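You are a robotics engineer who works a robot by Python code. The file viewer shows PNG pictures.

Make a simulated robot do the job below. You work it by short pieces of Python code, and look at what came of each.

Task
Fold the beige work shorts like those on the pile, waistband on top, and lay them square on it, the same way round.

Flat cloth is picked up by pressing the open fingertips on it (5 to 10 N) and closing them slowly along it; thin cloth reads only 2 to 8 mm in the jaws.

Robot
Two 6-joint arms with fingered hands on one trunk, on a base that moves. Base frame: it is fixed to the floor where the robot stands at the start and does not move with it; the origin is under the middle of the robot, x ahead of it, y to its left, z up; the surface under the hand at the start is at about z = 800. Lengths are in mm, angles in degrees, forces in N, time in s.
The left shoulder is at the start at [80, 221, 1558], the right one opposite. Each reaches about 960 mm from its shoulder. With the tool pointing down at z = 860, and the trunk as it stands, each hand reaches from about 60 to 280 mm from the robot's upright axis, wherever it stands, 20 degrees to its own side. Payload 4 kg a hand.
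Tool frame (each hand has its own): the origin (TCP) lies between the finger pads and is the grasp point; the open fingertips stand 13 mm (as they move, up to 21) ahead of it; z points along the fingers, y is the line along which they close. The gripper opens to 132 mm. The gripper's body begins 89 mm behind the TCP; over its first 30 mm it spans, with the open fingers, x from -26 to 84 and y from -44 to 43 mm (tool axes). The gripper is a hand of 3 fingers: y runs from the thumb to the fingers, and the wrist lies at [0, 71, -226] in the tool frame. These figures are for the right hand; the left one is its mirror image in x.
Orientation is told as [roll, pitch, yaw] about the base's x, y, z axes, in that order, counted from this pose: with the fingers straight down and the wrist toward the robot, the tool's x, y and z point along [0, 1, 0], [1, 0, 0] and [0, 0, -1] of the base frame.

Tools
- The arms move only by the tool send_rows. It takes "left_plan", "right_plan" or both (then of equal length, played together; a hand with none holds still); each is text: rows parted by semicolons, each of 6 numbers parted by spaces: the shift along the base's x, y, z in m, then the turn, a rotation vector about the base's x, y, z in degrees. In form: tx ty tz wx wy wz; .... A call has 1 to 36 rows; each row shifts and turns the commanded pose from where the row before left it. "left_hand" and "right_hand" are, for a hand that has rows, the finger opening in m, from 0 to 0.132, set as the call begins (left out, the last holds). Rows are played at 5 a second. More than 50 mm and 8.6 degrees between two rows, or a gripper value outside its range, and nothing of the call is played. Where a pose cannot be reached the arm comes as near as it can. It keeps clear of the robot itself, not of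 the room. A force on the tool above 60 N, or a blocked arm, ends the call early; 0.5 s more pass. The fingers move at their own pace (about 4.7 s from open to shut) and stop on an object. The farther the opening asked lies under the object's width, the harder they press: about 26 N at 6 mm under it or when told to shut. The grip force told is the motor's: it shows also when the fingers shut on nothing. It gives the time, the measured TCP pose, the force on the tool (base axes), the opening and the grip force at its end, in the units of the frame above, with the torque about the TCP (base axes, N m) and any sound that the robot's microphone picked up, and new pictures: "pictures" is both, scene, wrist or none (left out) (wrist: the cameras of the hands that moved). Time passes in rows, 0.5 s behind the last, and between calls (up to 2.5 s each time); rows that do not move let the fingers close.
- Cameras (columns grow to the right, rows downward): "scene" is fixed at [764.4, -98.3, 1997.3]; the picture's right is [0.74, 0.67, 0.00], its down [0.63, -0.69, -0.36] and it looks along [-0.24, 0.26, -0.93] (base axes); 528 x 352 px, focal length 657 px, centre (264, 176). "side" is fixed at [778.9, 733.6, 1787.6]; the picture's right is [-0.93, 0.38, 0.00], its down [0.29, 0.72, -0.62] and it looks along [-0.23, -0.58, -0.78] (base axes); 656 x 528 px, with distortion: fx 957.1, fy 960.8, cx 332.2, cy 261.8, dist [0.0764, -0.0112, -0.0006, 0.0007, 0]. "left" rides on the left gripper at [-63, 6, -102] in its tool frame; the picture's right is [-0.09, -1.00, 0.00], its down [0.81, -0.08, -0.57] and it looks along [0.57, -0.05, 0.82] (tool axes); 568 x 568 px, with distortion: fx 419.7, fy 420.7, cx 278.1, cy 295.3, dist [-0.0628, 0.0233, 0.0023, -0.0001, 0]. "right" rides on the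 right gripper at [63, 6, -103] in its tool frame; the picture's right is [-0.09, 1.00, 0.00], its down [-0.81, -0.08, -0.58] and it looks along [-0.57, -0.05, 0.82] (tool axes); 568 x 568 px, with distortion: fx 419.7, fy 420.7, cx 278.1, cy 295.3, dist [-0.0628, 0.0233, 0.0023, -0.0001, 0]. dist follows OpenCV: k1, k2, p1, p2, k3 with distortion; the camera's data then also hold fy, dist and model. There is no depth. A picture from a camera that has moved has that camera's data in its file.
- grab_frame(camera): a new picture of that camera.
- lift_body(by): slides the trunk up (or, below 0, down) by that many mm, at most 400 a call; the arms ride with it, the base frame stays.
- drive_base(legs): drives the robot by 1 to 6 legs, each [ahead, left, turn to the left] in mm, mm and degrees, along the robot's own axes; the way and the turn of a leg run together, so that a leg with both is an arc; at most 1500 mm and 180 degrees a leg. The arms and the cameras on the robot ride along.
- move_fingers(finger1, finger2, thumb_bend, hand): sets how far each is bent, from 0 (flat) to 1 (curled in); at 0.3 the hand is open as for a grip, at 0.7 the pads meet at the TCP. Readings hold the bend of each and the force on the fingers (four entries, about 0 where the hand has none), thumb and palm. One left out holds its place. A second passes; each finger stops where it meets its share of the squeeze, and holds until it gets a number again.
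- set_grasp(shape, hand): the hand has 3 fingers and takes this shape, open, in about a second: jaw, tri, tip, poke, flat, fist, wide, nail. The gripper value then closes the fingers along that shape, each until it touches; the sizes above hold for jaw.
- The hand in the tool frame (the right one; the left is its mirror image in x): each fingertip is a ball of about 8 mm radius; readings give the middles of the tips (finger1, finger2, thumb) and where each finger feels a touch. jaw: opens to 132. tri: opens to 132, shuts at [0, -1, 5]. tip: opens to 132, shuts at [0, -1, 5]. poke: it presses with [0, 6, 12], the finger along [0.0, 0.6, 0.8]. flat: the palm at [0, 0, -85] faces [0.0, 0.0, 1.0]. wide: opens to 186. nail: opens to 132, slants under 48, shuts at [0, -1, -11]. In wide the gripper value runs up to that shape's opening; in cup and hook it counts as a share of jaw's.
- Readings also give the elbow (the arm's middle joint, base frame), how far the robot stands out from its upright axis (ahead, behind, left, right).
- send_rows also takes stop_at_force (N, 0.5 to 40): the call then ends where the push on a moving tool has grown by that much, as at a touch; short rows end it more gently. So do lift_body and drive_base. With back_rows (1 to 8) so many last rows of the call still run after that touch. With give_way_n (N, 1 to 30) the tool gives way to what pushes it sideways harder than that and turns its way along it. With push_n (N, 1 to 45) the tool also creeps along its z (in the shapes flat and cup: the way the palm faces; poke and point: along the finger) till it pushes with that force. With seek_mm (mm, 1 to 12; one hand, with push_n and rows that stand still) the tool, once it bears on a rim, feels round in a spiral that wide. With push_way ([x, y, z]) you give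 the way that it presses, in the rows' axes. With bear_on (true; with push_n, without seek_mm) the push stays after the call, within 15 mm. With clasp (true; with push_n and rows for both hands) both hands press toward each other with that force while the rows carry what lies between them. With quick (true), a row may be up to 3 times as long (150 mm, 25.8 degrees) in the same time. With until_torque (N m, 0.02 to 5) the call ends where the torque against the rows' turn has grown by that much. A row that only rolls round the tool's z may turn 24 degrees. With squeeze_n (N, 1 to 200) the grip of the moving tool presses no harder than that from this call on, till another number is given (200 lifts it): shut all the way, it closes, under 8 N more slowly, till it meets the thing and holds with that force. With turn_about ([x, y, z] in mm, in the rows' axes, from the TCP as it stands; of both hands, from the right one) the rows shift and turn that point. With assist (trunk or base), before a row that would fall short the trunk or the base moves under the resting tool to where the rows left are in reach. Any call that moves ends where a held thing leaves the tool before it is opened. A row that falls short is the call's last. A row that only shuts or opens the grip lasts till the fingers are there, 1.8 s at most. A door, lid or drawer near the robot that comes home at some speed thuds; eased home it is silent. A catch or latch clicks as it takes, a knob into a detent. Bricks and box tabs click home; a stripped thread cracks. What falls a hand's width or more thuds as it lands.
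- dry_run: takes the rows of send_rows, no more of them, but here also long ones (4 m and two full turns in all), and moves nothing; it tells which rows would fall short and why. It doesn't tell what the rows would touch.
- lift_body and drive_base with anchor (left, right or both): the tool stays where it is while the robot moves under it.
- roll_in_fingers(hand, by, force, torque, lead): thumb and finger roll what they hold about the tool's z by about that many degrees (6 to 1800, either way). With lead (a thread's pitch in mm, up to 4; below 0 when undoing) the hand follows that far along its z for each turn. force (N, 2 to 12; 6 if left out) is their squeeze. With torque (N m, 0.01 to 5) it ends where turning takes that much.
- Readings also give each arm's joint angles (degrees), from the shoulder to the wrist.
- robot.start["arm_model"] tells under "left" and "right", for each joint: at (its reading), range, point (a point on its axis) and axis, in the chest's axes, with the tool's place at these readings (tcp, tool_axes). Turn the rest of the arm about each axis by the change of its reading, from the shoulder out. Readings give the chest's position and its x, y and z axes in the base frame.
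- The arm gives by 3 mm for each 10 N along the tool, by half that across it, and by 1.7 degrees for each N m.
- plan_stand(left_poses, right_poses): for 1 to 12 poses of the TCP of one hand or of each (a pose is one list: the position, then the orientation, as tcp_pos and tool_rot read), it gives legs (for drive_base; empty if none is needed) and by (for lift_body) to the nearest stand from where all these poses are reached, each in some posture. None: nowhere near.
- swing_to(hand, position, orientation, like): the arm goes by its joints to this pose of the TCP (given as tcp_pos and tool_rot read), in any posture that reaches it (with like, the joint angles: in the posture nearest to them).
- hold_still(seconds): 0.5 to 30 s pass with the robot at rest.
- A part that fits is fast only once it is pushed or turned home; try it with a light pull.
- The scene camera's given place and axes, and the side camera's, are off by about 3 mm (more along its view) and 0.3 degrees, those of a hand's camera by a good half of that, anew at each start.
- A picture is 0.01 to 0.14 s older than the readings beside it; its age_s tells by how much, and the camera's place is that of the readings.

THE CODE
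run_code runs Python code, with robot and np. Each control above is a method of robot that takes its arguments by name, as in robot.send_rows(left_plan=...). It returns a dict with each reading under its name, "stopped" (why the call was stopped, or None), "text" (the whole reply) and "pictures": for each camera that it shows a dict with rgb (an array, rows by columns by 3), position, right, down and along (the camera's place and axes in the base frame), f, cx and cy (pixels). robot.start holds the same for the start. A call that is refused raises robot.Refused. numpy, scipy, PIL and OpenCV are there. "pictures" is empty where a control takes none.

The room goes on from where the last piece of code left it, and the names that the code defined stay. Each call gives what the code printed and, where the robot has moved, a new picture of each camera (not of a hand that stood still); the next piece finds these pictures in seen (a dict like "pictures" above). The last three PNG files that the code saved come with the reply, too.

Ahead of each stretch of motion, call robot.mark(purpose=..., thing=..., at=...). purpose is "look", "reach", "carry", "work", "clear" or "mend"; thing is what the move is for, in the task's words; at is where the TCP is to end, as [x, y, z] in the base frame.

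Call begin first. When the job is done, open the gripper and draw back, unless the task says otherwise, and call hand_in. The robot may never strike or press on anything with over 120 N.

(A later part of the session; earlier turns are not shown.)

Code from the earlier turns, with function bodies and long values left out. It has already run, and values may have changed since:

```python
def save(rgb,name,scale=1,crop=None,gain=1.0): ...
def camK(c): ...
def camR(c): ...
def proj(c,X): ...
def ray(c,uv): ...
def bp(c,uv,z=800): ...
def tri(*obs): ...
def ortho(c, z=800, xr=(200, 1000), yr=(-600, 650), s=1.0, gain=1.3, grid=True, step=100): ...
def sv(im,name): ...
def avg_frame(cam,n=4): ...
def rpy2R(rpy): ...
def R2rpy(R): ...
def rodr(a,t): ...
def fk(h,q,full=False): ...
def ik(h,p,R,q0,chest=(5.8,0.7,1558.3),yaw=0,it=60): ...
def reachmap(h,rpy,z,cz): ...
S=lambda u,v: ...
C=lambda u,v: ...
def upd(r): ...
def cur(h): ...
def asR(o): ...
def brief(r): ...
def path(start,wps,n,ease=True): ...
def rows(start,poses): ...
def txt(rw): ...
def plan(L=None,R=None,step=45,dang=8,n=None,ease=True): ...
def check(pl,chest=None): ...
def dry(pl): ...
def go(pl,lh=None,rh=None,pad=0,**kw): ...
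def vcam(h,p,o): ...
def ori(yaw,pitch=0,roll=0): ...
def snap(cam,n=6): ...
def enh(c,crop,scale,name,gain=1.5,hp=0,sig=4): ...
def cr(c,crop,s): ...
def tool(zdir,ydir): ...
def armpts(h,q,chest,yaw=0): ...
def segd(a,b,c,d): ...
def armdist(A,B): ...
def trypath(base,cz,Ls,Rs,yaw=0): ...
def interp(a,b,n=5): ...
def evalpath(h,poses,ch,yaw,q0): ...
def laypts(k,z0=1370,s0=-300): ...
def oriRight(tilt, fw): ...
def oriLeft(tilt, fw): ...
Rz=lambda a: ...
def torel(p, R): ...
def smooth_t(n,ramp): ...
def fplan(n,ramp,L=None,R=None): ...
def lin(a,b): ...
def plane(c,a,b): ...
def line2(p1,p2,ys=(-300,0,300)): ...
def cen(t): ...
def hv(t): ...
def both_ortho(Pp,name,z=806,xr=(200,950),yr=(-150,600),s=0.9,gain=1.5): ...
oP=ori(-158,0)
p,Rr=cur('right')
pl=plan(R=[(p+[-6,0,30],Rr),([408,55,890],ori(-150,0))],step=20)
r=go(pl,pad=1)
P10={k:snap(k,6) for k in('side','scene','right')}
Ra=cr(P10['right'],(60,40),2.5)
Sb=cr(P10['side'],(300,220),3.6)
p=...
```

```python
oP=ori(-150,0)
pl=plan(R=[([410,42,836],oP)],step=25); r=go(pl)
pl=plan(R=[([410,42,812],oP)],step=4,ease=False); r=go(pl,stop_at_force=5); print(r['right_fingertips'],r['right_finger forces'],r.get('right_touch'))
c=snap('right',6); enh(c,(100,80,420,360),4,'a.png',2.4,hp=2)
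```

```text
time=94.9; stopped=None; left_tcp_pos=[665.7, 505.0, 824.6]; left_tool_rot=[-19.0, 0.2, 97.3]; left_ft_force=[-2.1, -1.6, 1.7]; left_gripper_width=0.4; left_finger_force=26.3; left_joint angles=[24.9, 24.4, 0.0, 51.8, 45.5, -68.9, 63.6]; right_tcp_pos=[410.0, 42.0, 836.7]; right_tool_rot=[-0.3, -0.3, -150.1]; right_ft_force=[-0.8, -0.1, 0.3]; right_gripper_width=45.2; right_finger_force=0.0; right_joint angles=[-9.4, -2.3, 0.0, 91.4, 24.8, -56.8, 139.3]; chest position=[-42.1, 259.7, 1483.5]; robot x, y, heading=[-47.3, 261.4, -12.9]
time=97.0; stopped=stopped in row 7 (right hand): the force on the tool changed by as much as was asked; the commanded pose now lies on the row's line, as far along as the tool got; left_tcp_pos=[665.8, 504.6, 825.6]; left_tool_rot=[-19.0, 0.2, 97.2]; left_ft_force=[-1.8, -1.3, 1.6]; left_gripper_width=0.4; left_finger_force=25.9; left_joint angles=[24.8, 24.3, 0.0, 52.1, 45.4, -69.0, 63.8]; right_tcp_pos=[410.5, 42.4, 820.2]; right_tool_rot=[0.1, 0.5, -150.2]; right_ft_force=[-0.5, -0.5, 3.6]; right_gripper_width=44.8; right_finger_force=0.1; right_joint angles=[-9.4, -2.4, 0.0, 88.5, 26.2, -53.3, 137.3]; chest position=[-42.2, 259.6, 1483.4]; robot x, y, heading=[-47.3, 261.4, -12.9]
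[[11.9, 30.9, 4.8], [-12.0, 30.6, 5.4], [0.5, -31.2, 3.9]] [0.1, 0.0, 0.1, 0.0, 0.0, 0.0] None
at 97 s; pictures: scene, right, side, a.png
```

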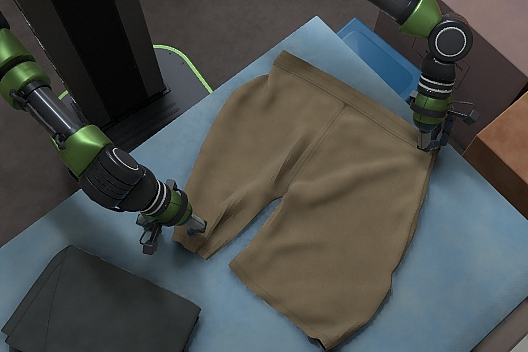

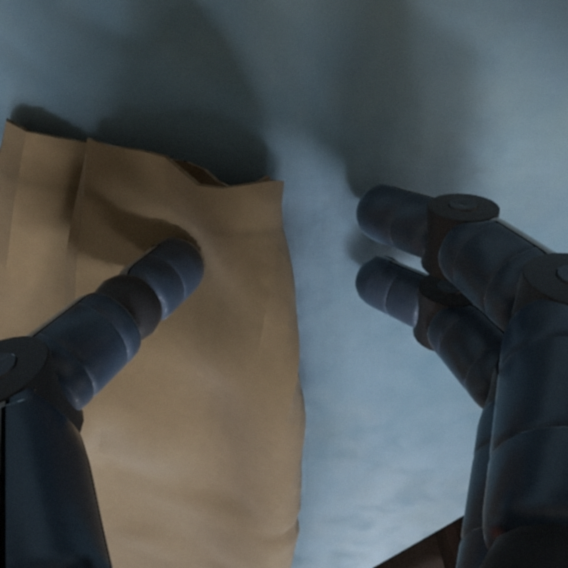

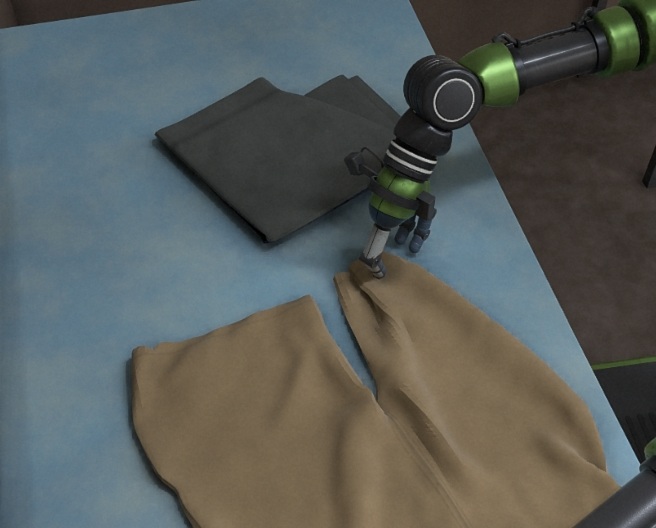

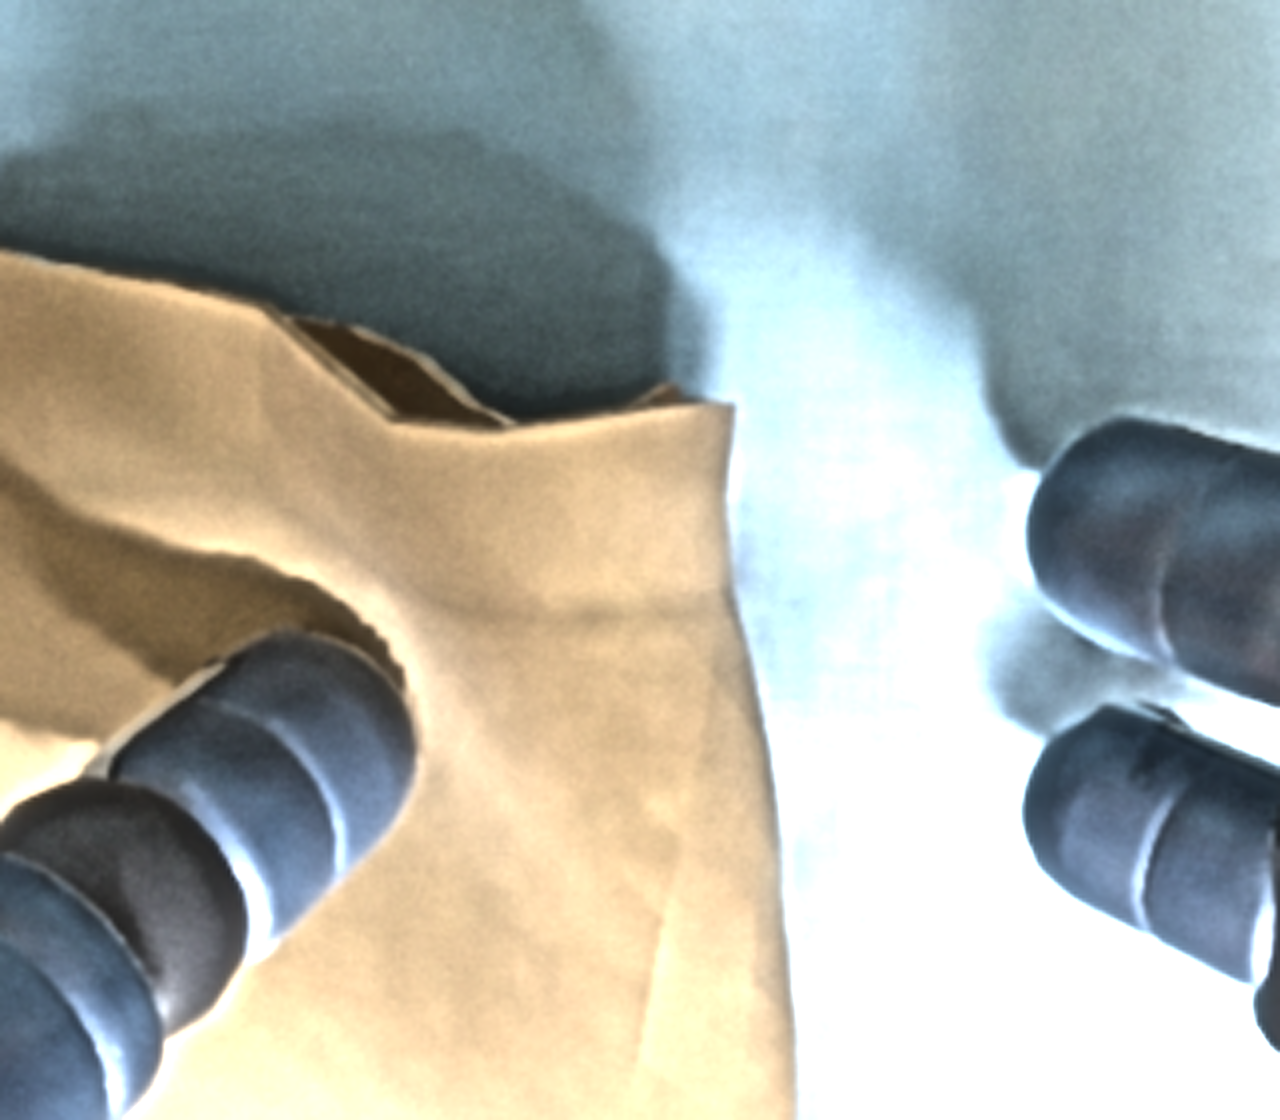

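```python
robot.mark(purpose='mend',thing='near leg: the flap is still tucked under',at=[380,85,945])
r=upd(robot.send_rows(right_plan=txt(np.array([[0,0,0.005,0,0,0]]+[[0]*6]*8)),right_hand=0.0)); brief(r); print(r['right_fingertips'])
pl=plan(R=[([405,50,865],oP),([372,88,945],ori(-158,0))],step=25); check(pl)
r=go(pl,pad=2); print(r['right_fingertips'])
P9={k:snap(k,4) for k in('side','scene','right')}
enh(P9['right'],(60,0,400,400),3.2,'a.png',2.4,hp=2)
enh(P9['scene'],(140,120,300,260),8,'b.png',2.0,hp=1,sig=3)
```

```text
time=99.5; stopped=None; left_tcp_pos=[665.4, 505.0, 825.3]; left_tool_rot=[-19.0, 0.3, 97.3]; left_ft_force=[-2.0, -1.5, 1.6]; left_gripper_width=0.4; left_finger_force=26.1; left_joint angles=[24.9, 24.3, 0.0, 52.1, 45.5, -69.0, 63.8]; right_tcp_pos=[409.4, 42.3, 824.7]; right_tool_rot=[0.1, 0.3, -150.1]; right_ft_force=[0.0, 0.4, 2.2]; right_gripper_width=0.0; right_finger_force=25.7; right_joint angles=[-9.4, -2.6, 0.0, 89.5, 25.7, -54.2, 137.8]; chest position=[-42.2, 259.9, 1483.5]; robot x, y, heading=[-47.3, 261.4, -12.9]
[[12.0, 3.7, 5.3], [-12.6, 5.7, 5.9], [-0.3, -10.7, 4.9]]
right rows 8 worst 0.2 at 7 q_end [-19.1  -7.5   0.  114.3  11.  -68.4 163.5]
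time=101.8; stopped=None; left_tcp_pos=[665.4, 505.0, 825.3]; left_tool_rot=[-19.0, 0.3, 97.3]; left_ft_force=[-1.9, -1.5, 1.6]; left_gripper_width=0.4; left_finger_force=26.4; left_joint angles=[24.9, 24.3, 0.0, 52.1, 45.5, -69.0, 63.8]; right_tcp_pos=[372.5, 87.9, 944.2]; right_tool_rot=[0.2, -0.3, -157.6]; right_ft_force=[-0.1, 0.2, -1.2]; right_gripper_width=0.0; right_finger_force=25.3; right_joint angles=[-18.8, -8.1, 0.0, 115.2, 10.9, -68.7, 163.3]; chest position=[-42.2, 259.9, 1483.5]; robot x, y, heading=[-47.3, 261.4, -12.9]
[[12.0, 3.7, 5.3], [-12.6, 5.7, 5.9], [0.2, -10.5, 3.7]]
at 103 s; pictures: scene, right, side, a.png, b.png
```

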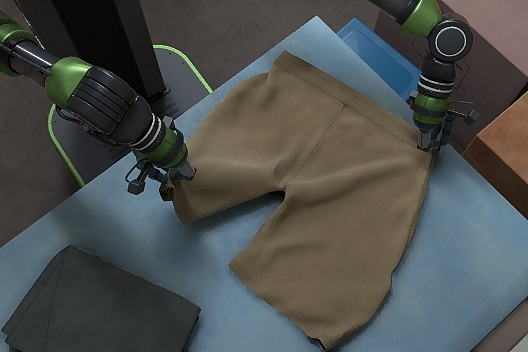

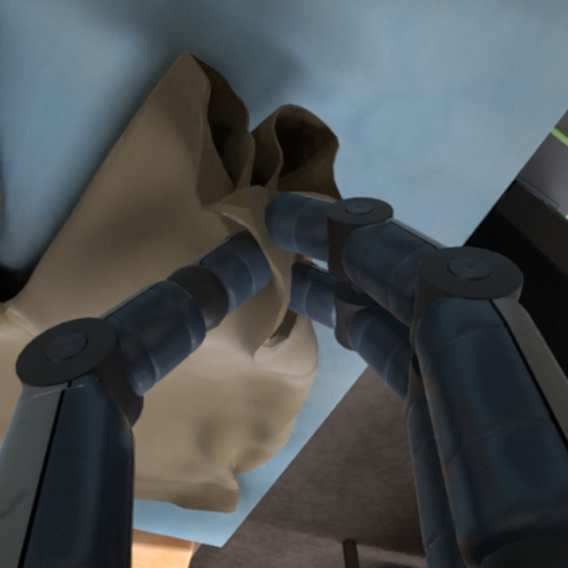

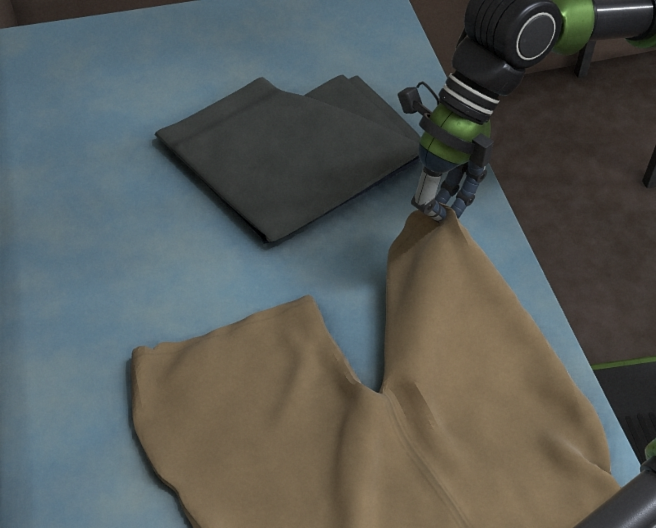

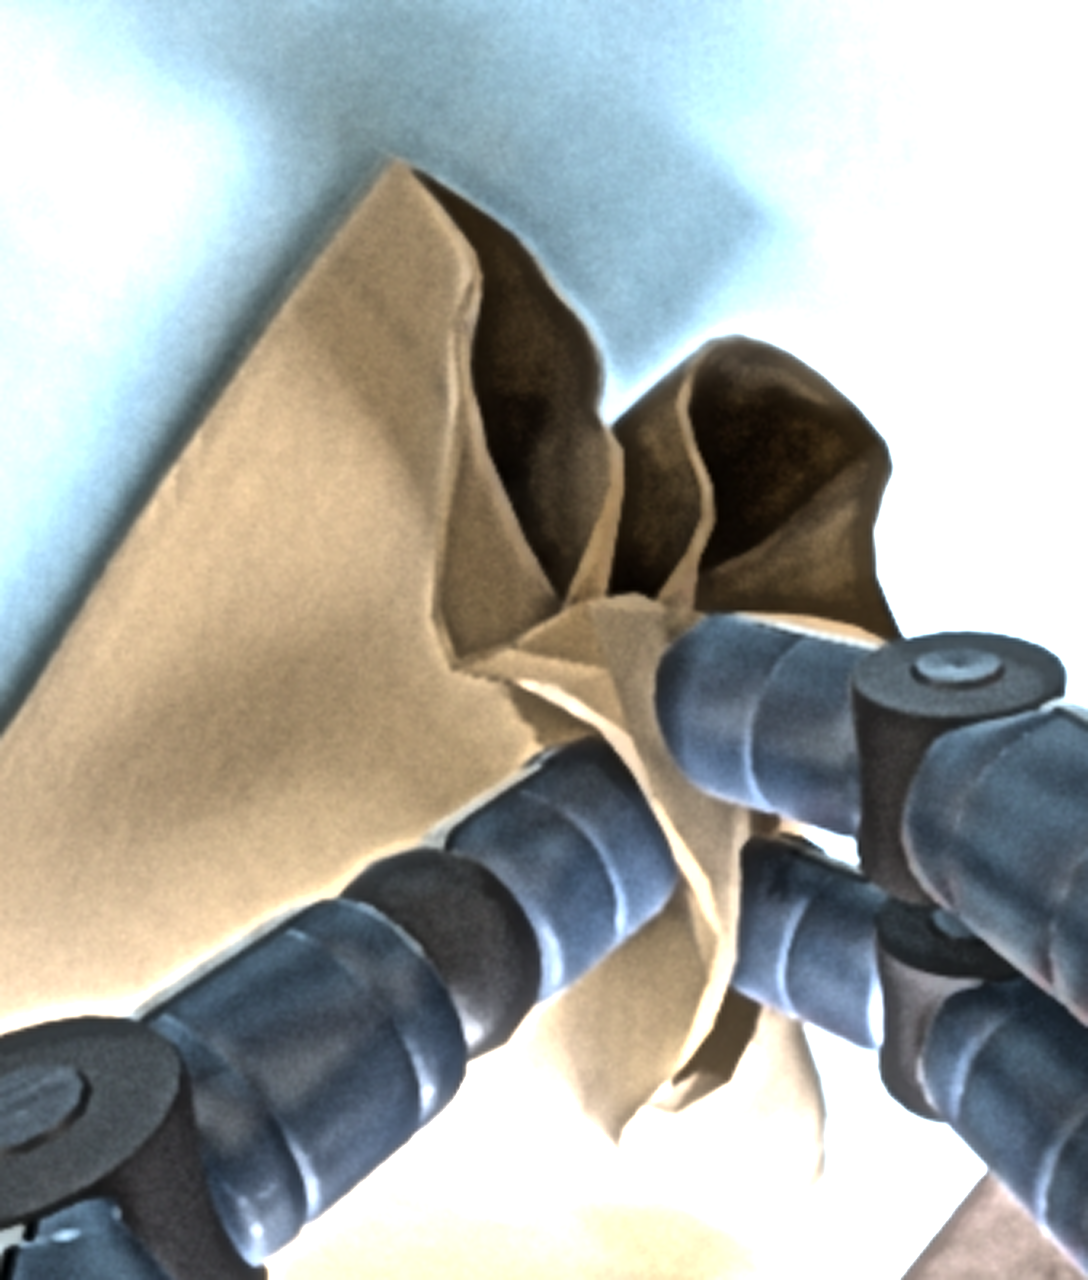

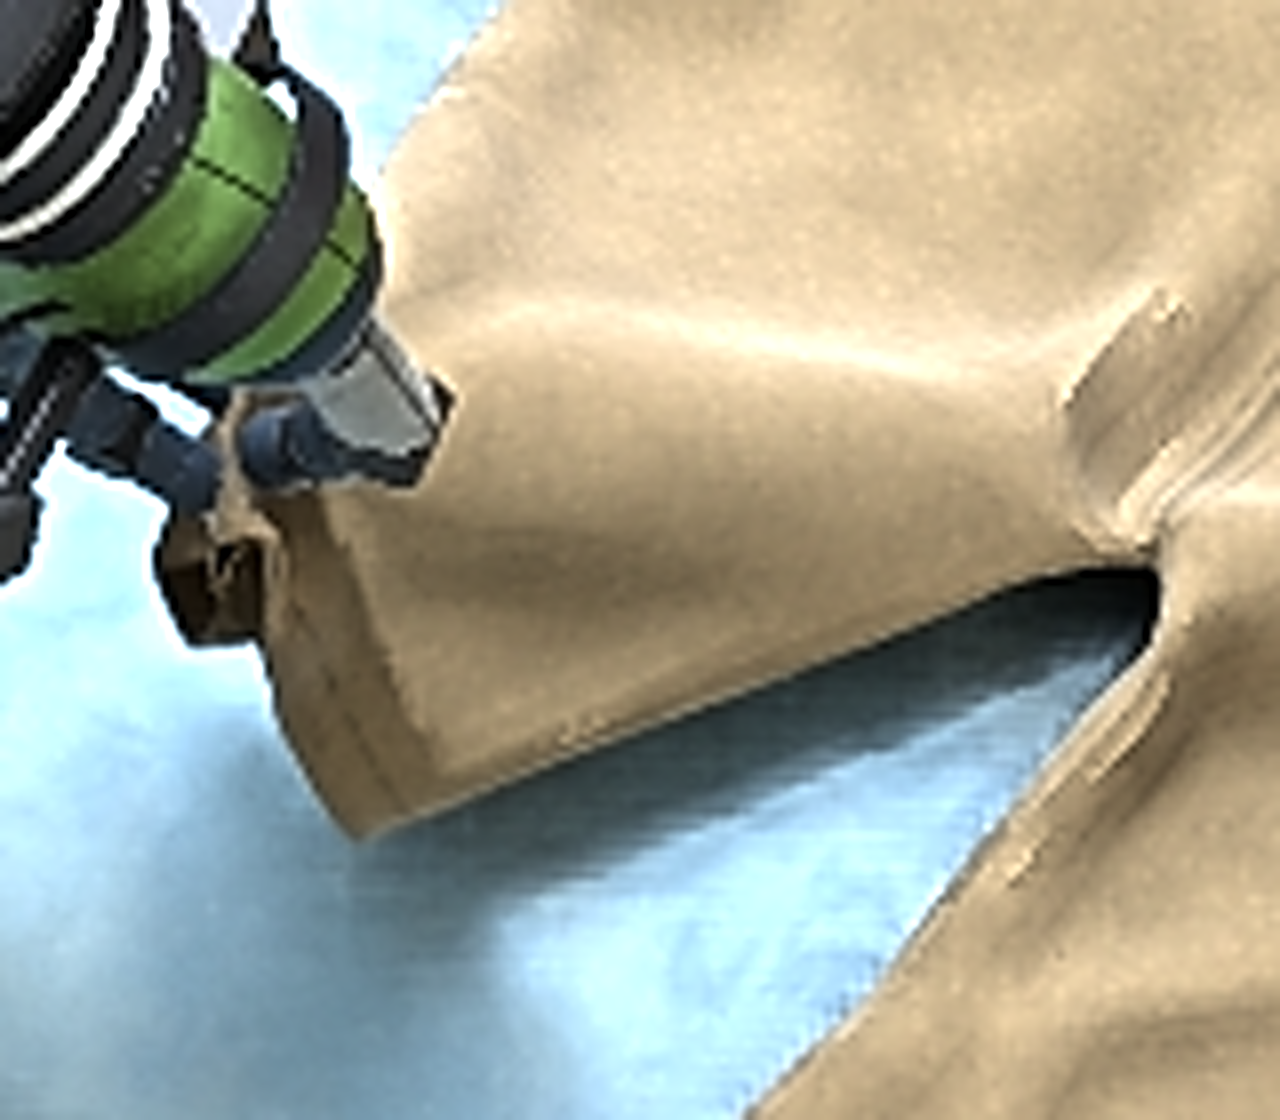

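```python
Ra=cr(P9['right'],(60,0),3.2); Cb=cr(P9['scene'],(140,120),8)
print('flap',tri(Ra(740,338),Cb(200,645)),tri(Ra(888,462),Cb(155,550)))
oP=ori(-158,0)
pl=plan(R=[([378,80,900],oP),([440,72,866],oP),([545,72,852],oP)],step=24); check(pl)
r=go(pl); print(r['right_fingertips'])
P9={k:snap(k,4) for k in('side','scene','right')}
enh(P9['right'],(100,40,568,460),2.7,'a.png',2.4,hp=2)
```

```text
flap (array([377.5,  58.4, 887. ]), [11.186158827198062, 2.12711499869438]) (array([354.5,  67.3, 884.5]), [12.201880120409468, 2.512765920560508])
right rows 13 worst 0.4 at 3 q_end [-15.2  19.5   0.   65.7  17.1 -48.3 153. ]
time=105.7; stopped=None; left_tcp_pos=[665.5, 505.2, 825.3]; left_tool_rot=[-19.0, 0.3, 97.3]; left_ft_force=[-2.1, -1.3, 1.7]; left_gripper_width=0.4; left_finger_force=25.5; left_joint angles=[24.9, 24.1, 0.0, 52.4, 45.4, -69.1, 63.8]; right_tcp_pos=[544.8, 72.2, 852.2]; right_tool_rot=[-0.1, 0.1, -158.1]; right_ft_force=[-1.6, 0.8, -0.5]; right_gripper_width=0.0; right_finger_force=25.9; right_joint angles=[-14.7, 18.1, 0.0, 68.2, 16.8, -49.0, 153.5]; chest position=[-41.2, 259.8, 1483.5]; robot x, y, heading=[-47.3, 261.4, -12.9]
[[12.0, 3.7, 5.3], [-12.6, 5.7, 5.9], [0.2, -10.5, 3.7]]
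at 106 s; pictures: scene, right, side, a.png
```

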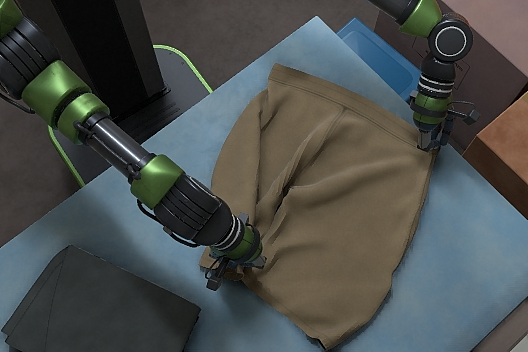

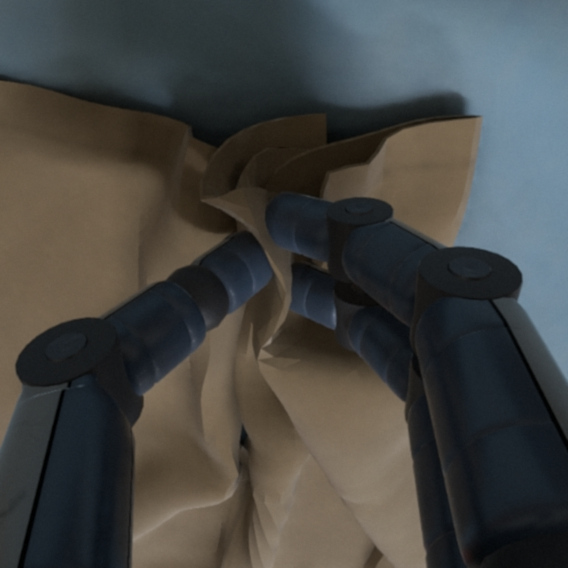

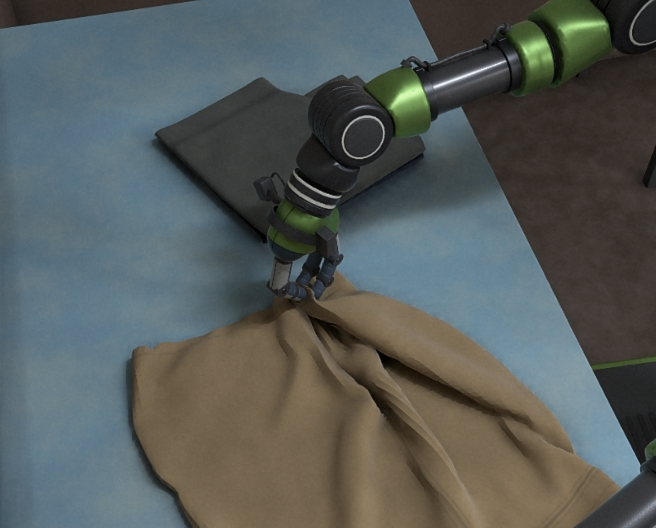

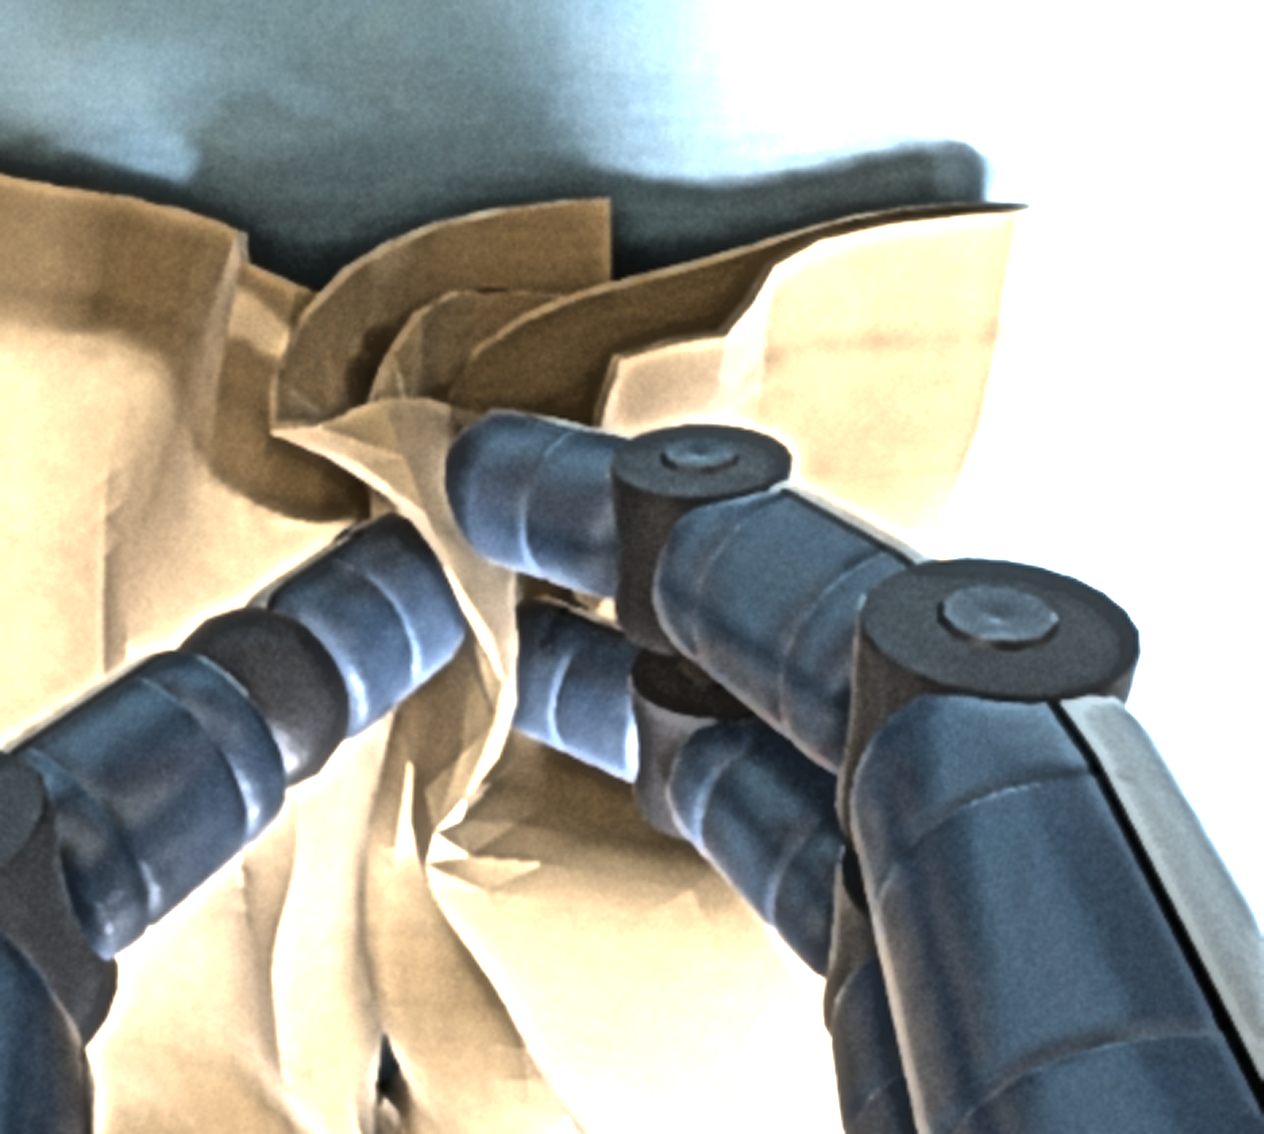

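```python
robot.mark(purpose='reach',thing='outer hem corner of the near leg',at=[478,48,817])
p,Rr=cur('right')
r=upd(robot.send_rows(right_plan=txt(np.zeros((3,6))),right_hand=0.045))
pl=plan(R=[(p+[-8,0,22],Rr),([480,45,880],ori(-150,0))],step=25); r=go(pl,pad=1)
P10={k:snap(k,4) for k in('side','scene','right')}
enh(P10['right'],(0,0,460,460),2.6,'a.png',2.0,hp=2)
enh(P10['side'],(250,220,620,528),3.5,'b.png',1.6,hp=2)
```

```text
time=109.0; stopped=None; left_tcp_pos=[665.5, 505.0, 825.4]; left_tool_rot=[-19.0, 0.2, 97.3]; left_ft_force=[-1.9, -1.4, 1.5]; left_gripper_width=0.4; left_finger_force=26.4; left_joint angles=[24.9, 24.2, 0.0, 52.3, 45.4, -69.1, 63.8]; right_tcp_pos=[479.7, 44.9, 879.7]; right_tool_rot=[-0.3, 0.0, -150.2]; right_ft_force=[0.3, 0.8, 0.3]; right_gripper_width=46.0; right_finger_force=0.0; right_joint angles=[-10.2, 7.7, 0.0, 86.9, 23.2, -61.2, 142.8]; chest position=[-41.6, 259.7, 1483.5]; robot x, y, heading=[-47.3, 261.4, -12.9]
at 109 s; pictures: scene, right, side, a.png, b.png
```

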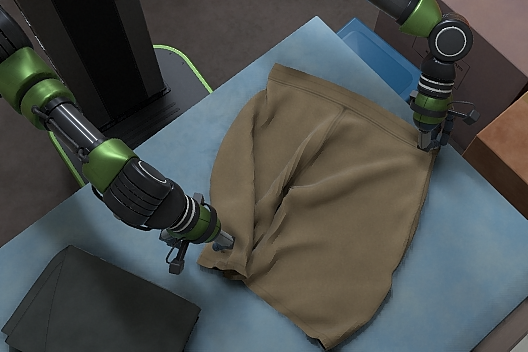

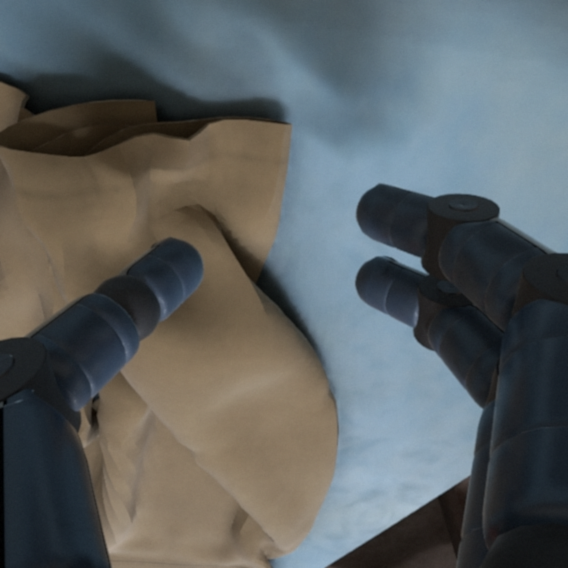

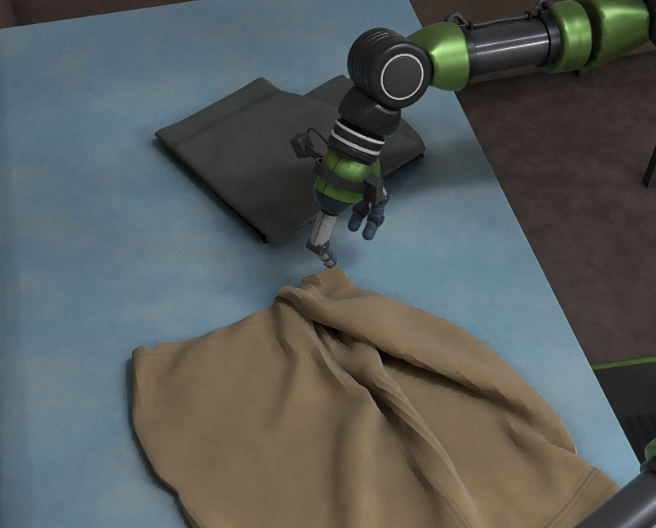

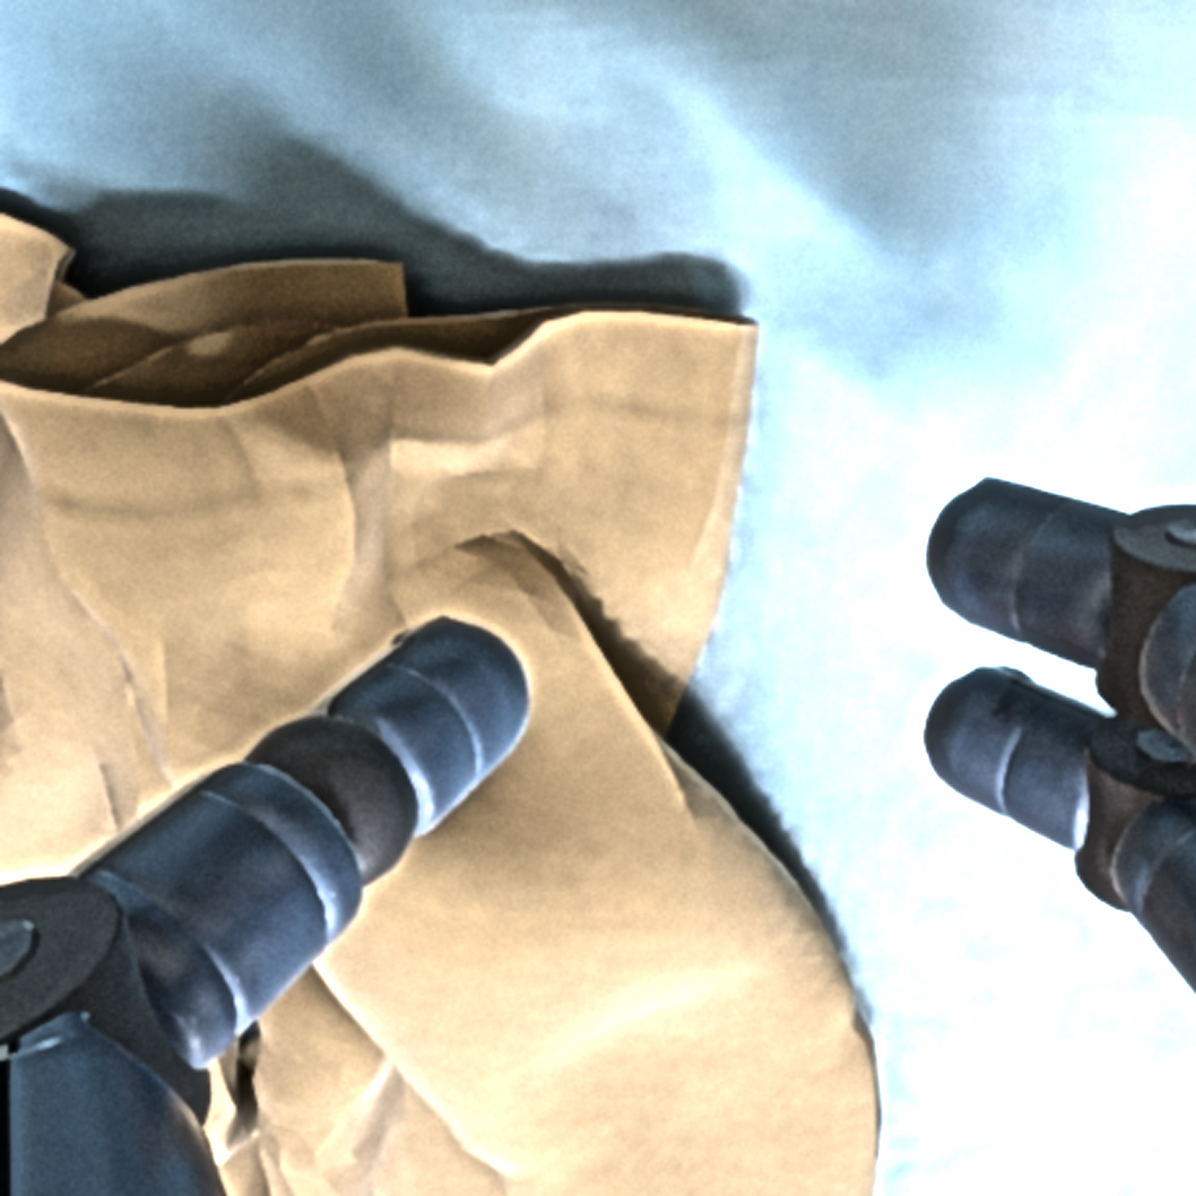

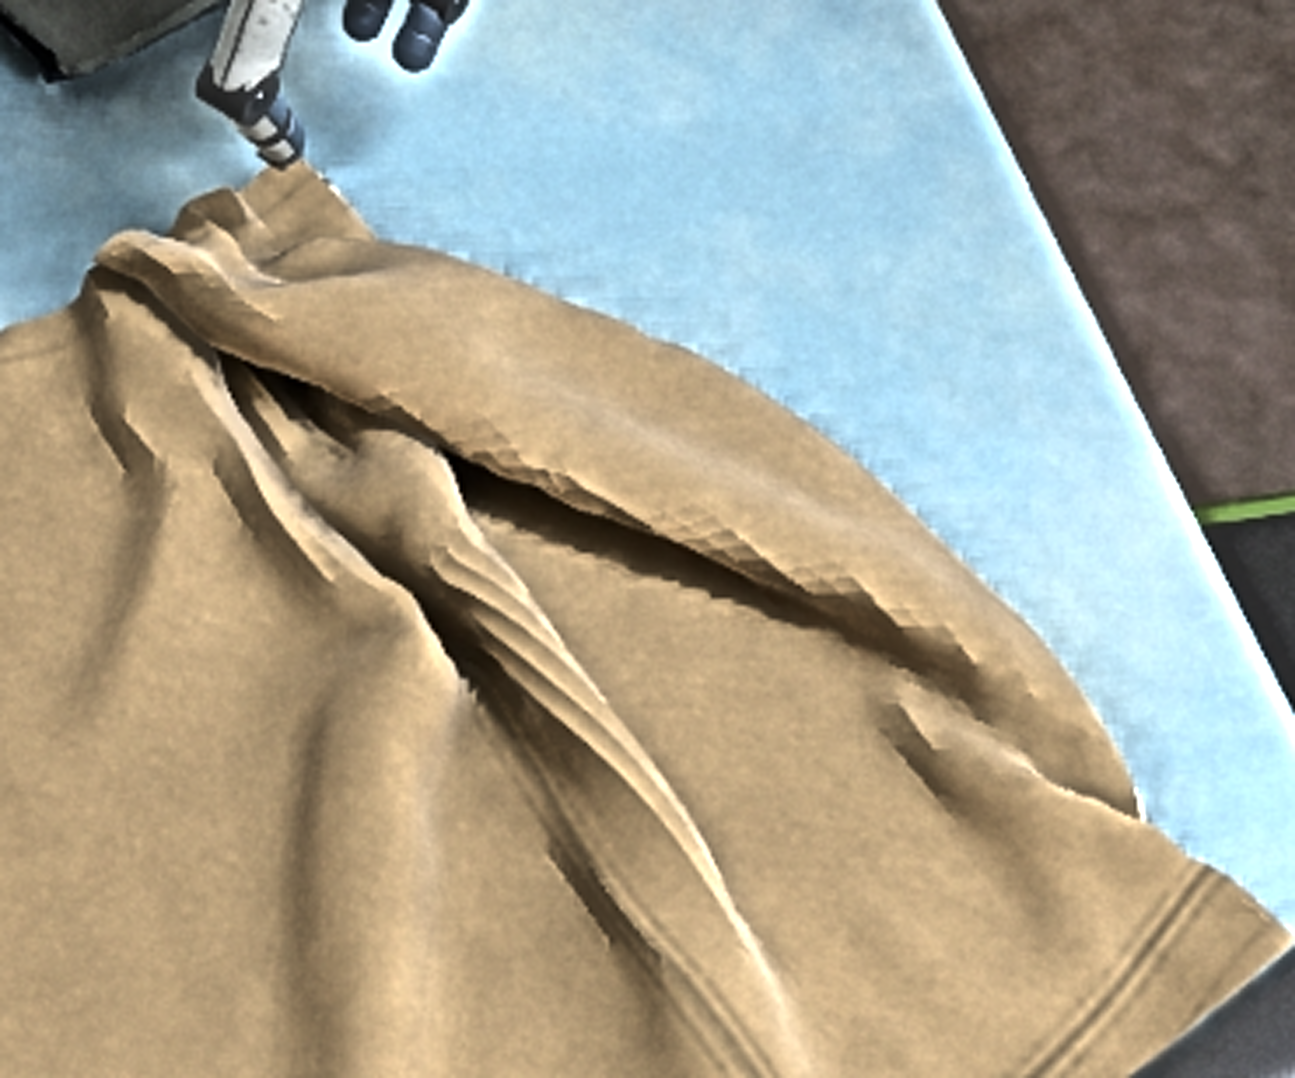

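```python
Ra=cr(P10['right'],(0,0),2.6); Sb=cr(P10['side'],(250,220),3.5)
K,e=tri(Ra(757,324),Sb(303,160)); print(K,e)
E=bp(*Ra(712,630),K[2]-3); print(E, bp(*Ra(403,263),806), bp(*Ra(408,315),806))
d=E-K; d[2]=0; d/=np.linalg.norm(d); nin=np.array([d[1],-d[0],0]); print(d*100,nin*100)
tgt=K+d*22+nin*1; yawp=np.degrees(np.arctan2(-nin[1],-nin[0])); print(tgt,yawp)
oP=ori(yawp,0)
pl=plan(R=[([tgt[0],tgt[1],832],oP)],step=25); check(pl); r=go(pl,rh=0.04)
pl=plan(R=[([tgt[0],tgt[1],812],oP)],step=4,ease=False); r=go(pl,stop_at_force=5); print(r['right_fingertips'],r['right_finger forces'],r.get('right_touch'))
```

```text
[484.1  20.9 812.8] [2.2323312163353384, 0.6373659857140389]
[469.4  72.  809.8] [536.9  35.8 806. ] [534.1  42.9 806. ]
[-27.7  96.1   0. ] [96.1 27.7  0. ]
[479.   42.3 812.8] -163.89594623874615
right rows 2 worst 0.0 at 1 q_end [-12.5   8.1   0.   77.9  14.3 -48.3 157.4]
time=109.9; stopped=None; left_tcp_pos=[665.5, 505.0, 825.3]; left_tool_rot=[-19.0, 0.3, 97.3]; left_ft_force=[-1.8, -1.4, 1.5]; left_gripper_width=0.4; left_finger_force=26.1; left_joint angles=[24.9, 24.2, 0.0, 52.3, 45.5, -69.1, 63.8]; right_tcp_pos=[479.2, 42.4, 832.3]; right_tool_rot=[0.0, -0.1, -163.7]; right_ft_force=[-0.6, -0.4, 0.6]; right_gripper_width=38.4; right_finger_force=0.1; right_joint angles=[-12.0, 7.3, 0.0, 79.5, 14.3, -48.8, 157.4]; chest position=[-41.6, 259.7, 1483.5]; robot x, y, heading=[-47.3, 261.4, -12.9]
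time=111.8; stopped=stopped in row 6 (right hand): the force on the tool changed by as much as was asked; the commanded pose now lies on the row's line, as far along as the tool got; left_tcp_pos=[665.7, 504.7, 826.2]; left_tool_rot=[-19.0, 0.2, 97.2]; left_ft_force=[-1.8, -0.7, 1.9]; left_gripper_width=0.4; left_finger_force=26.1; left_joint angles=[24.8, 24.2, 0.0, 52.5, 45.4, -69.2, 64.0]; right_tcp_pos=[479.5, 42.4, 818.5]; right_tool_rot=[0.1, 0.3, -163.6]; right_ft_force=[-0.7, 0.0, 1.3]; right_gripper_width=40.3; right_finger_force=0.1; right_joint angles=[-12.0, 7.5, 0.0, 76.8, 15.0, -46.1, 156.3]; chest position=[-41.6, 259.6, 1483.4]; robot x, y, heading=[-47.3, 261.4, -12.9]
[[12.2, 27.9, 5.3], [-11.9, 28.2, 4.6], [0.1, -29.1, 4.1]] [0.1, 0.0, 0.0, 0.1, 0.0, 0.1] None
at 112 s; pictures: scene, right, side
```

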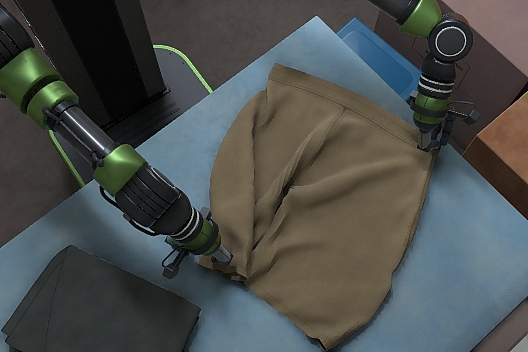

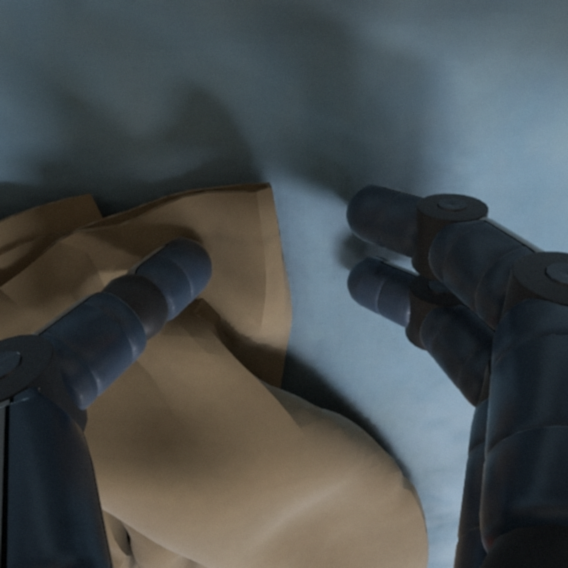

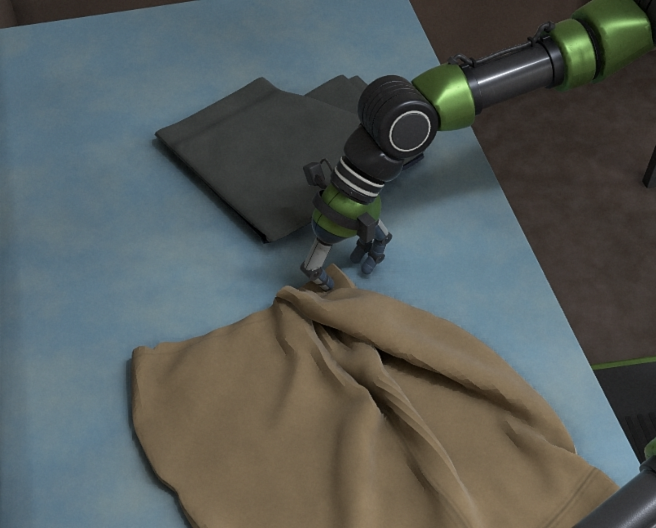

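```python
r=upd(robot.send_rows(right_plan=txt(np.zeros((10,6))),right_hand=0.0,push_n=5)); brief(r); print(r['right_fingertips'])
robot.mark(purpose='work',thing='near leg: pull it out flat',at=[240,48,825])
pl=plan(R=[([465,42,850],oP),([370,50,905],ori(-160,0)),([258,58,890],ori(-158,0))],step=28); check(pl)
d=robot.dry_run(right_plan=txt(pl['right'][1])); print(d['text'])
r=go(pl,pad=1); print(r['right_fingertips'])
```

```text
time=116.0; stopped=None; left_tcp_pos=[665.4, 504.9, 826.5]; left_tool_rot=[-19.0, 0.3, 97.3]; left_ft_force=[-2.0, -1.0, 2.0]; left_gripper_width=0.4; left_finger_force=26.1; left_joint angles=[24.8, 24.2, 0.0, 52.4, 45.4, -69.2, 63.9]; right_tcp_pos=[479.6, 42.5, 816.3]; right_tool_rot=[0.1, 0.2, -163.6]; right_ft_force=[-1.8, 0.3, 5.1]; right_gripper_width=0.0; right_finger_force=26.5; right_joint angles=[-12.0, 7.8, 0.0, 76.0, 15.2, -45.7, 156.1]; chest position=[-42.4, 260.0, 1483.5]; robot x, y, heading=[-47.3, 261.4, -12.9]
[[12.2, 0.3, 3.6], [-11.5, 4.0, 5.0], [-0.2, -8.2, 3.0]]
right rows 12 worst 0.2 at 11 q_end [-14.2 -26.3   0.  120.   15.9 -56.8 154.9]
every row is in reach
right fingertips at the last pose, as now bent (base frame): [[261.0, 46.0, 885.0], [249.0, 67.0, 884.0], [266.0, 61.0, 886.0]]
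time=118.9; stopped=None; left_tcp_pos=[665.1, 505.0, 826.3]; left_tool_rot=[-19.0, 0.2, 97.3]; left_ft_force=[-1.8, -1.5, 1.8]; left_gripper_width=0.4; left_finger_force=26.0; left_joint angles=[24.8, 24.3, 0.0, 52.2, 45.4, -69.1, 63.9]; right_tcp_pos=[257.7, 57.7, 889.2]; right_tool_rot=[0.0, 0.0, -158.5]; right_ft_force=[0.0, 0.5, -0.4]; right_gripper_width=0.0; right_finger_force=26.5; right_joint angles=[-14.0, -27.2, 0.0, 120.7, 15.4, -56.1, 155.6]; chest position=[-42.9, 259.7, 1483.5]; robot x, y, heading=[-47.3, 261.4, -12.9]
[[12.2, 0.3, 3.6], [-11.5, 4.0, 5.0], [-0.2, -8.2, 3.0]]
at 119 s; pictures: scene, right, side
```

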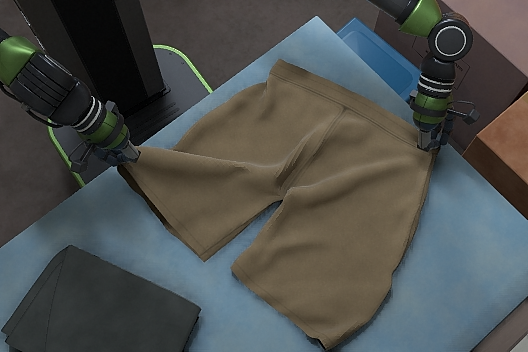

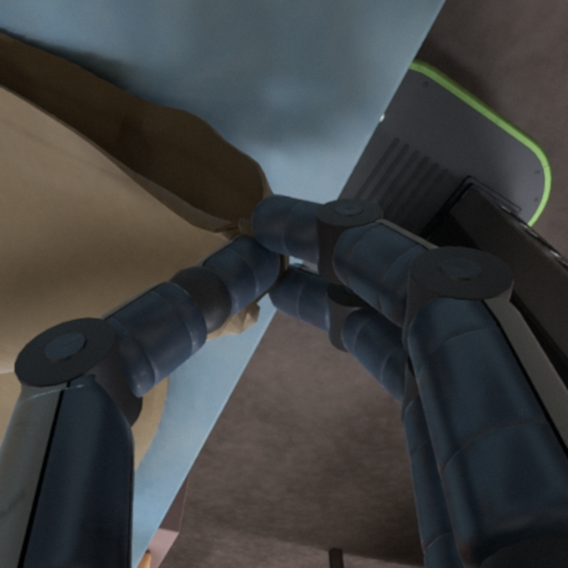

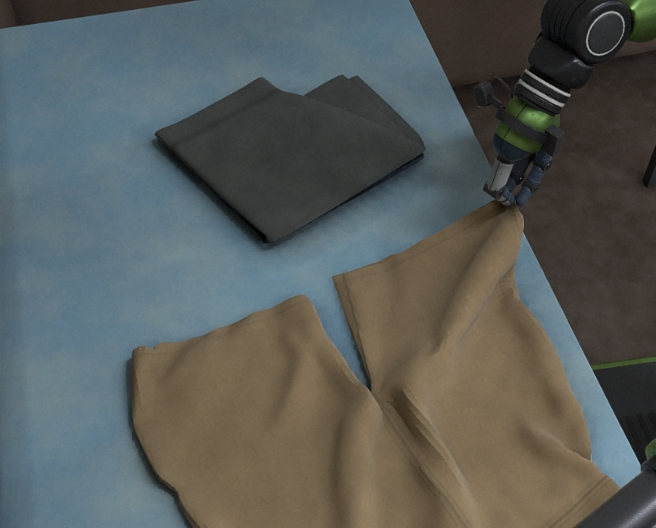

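```python
P11={k:snap(k,6) for k in('side','scene','right')}
enh(P11['side'],(310,180,640,528),3.6,'a.png',1.6,hp=3)
enh(P11['scene'],(100,45,360,280),5,'b.png',1.7,hp=2,sig=3)
sv(np.hstack([ortho(P11[k],z=815,xr=(180,820),yr=(-30,560),s=1.1,gain=1.6) for k in('scene','side')]),'c.png')
```

```text
at 119 s; pictures: a.png, b.png, c.png
```

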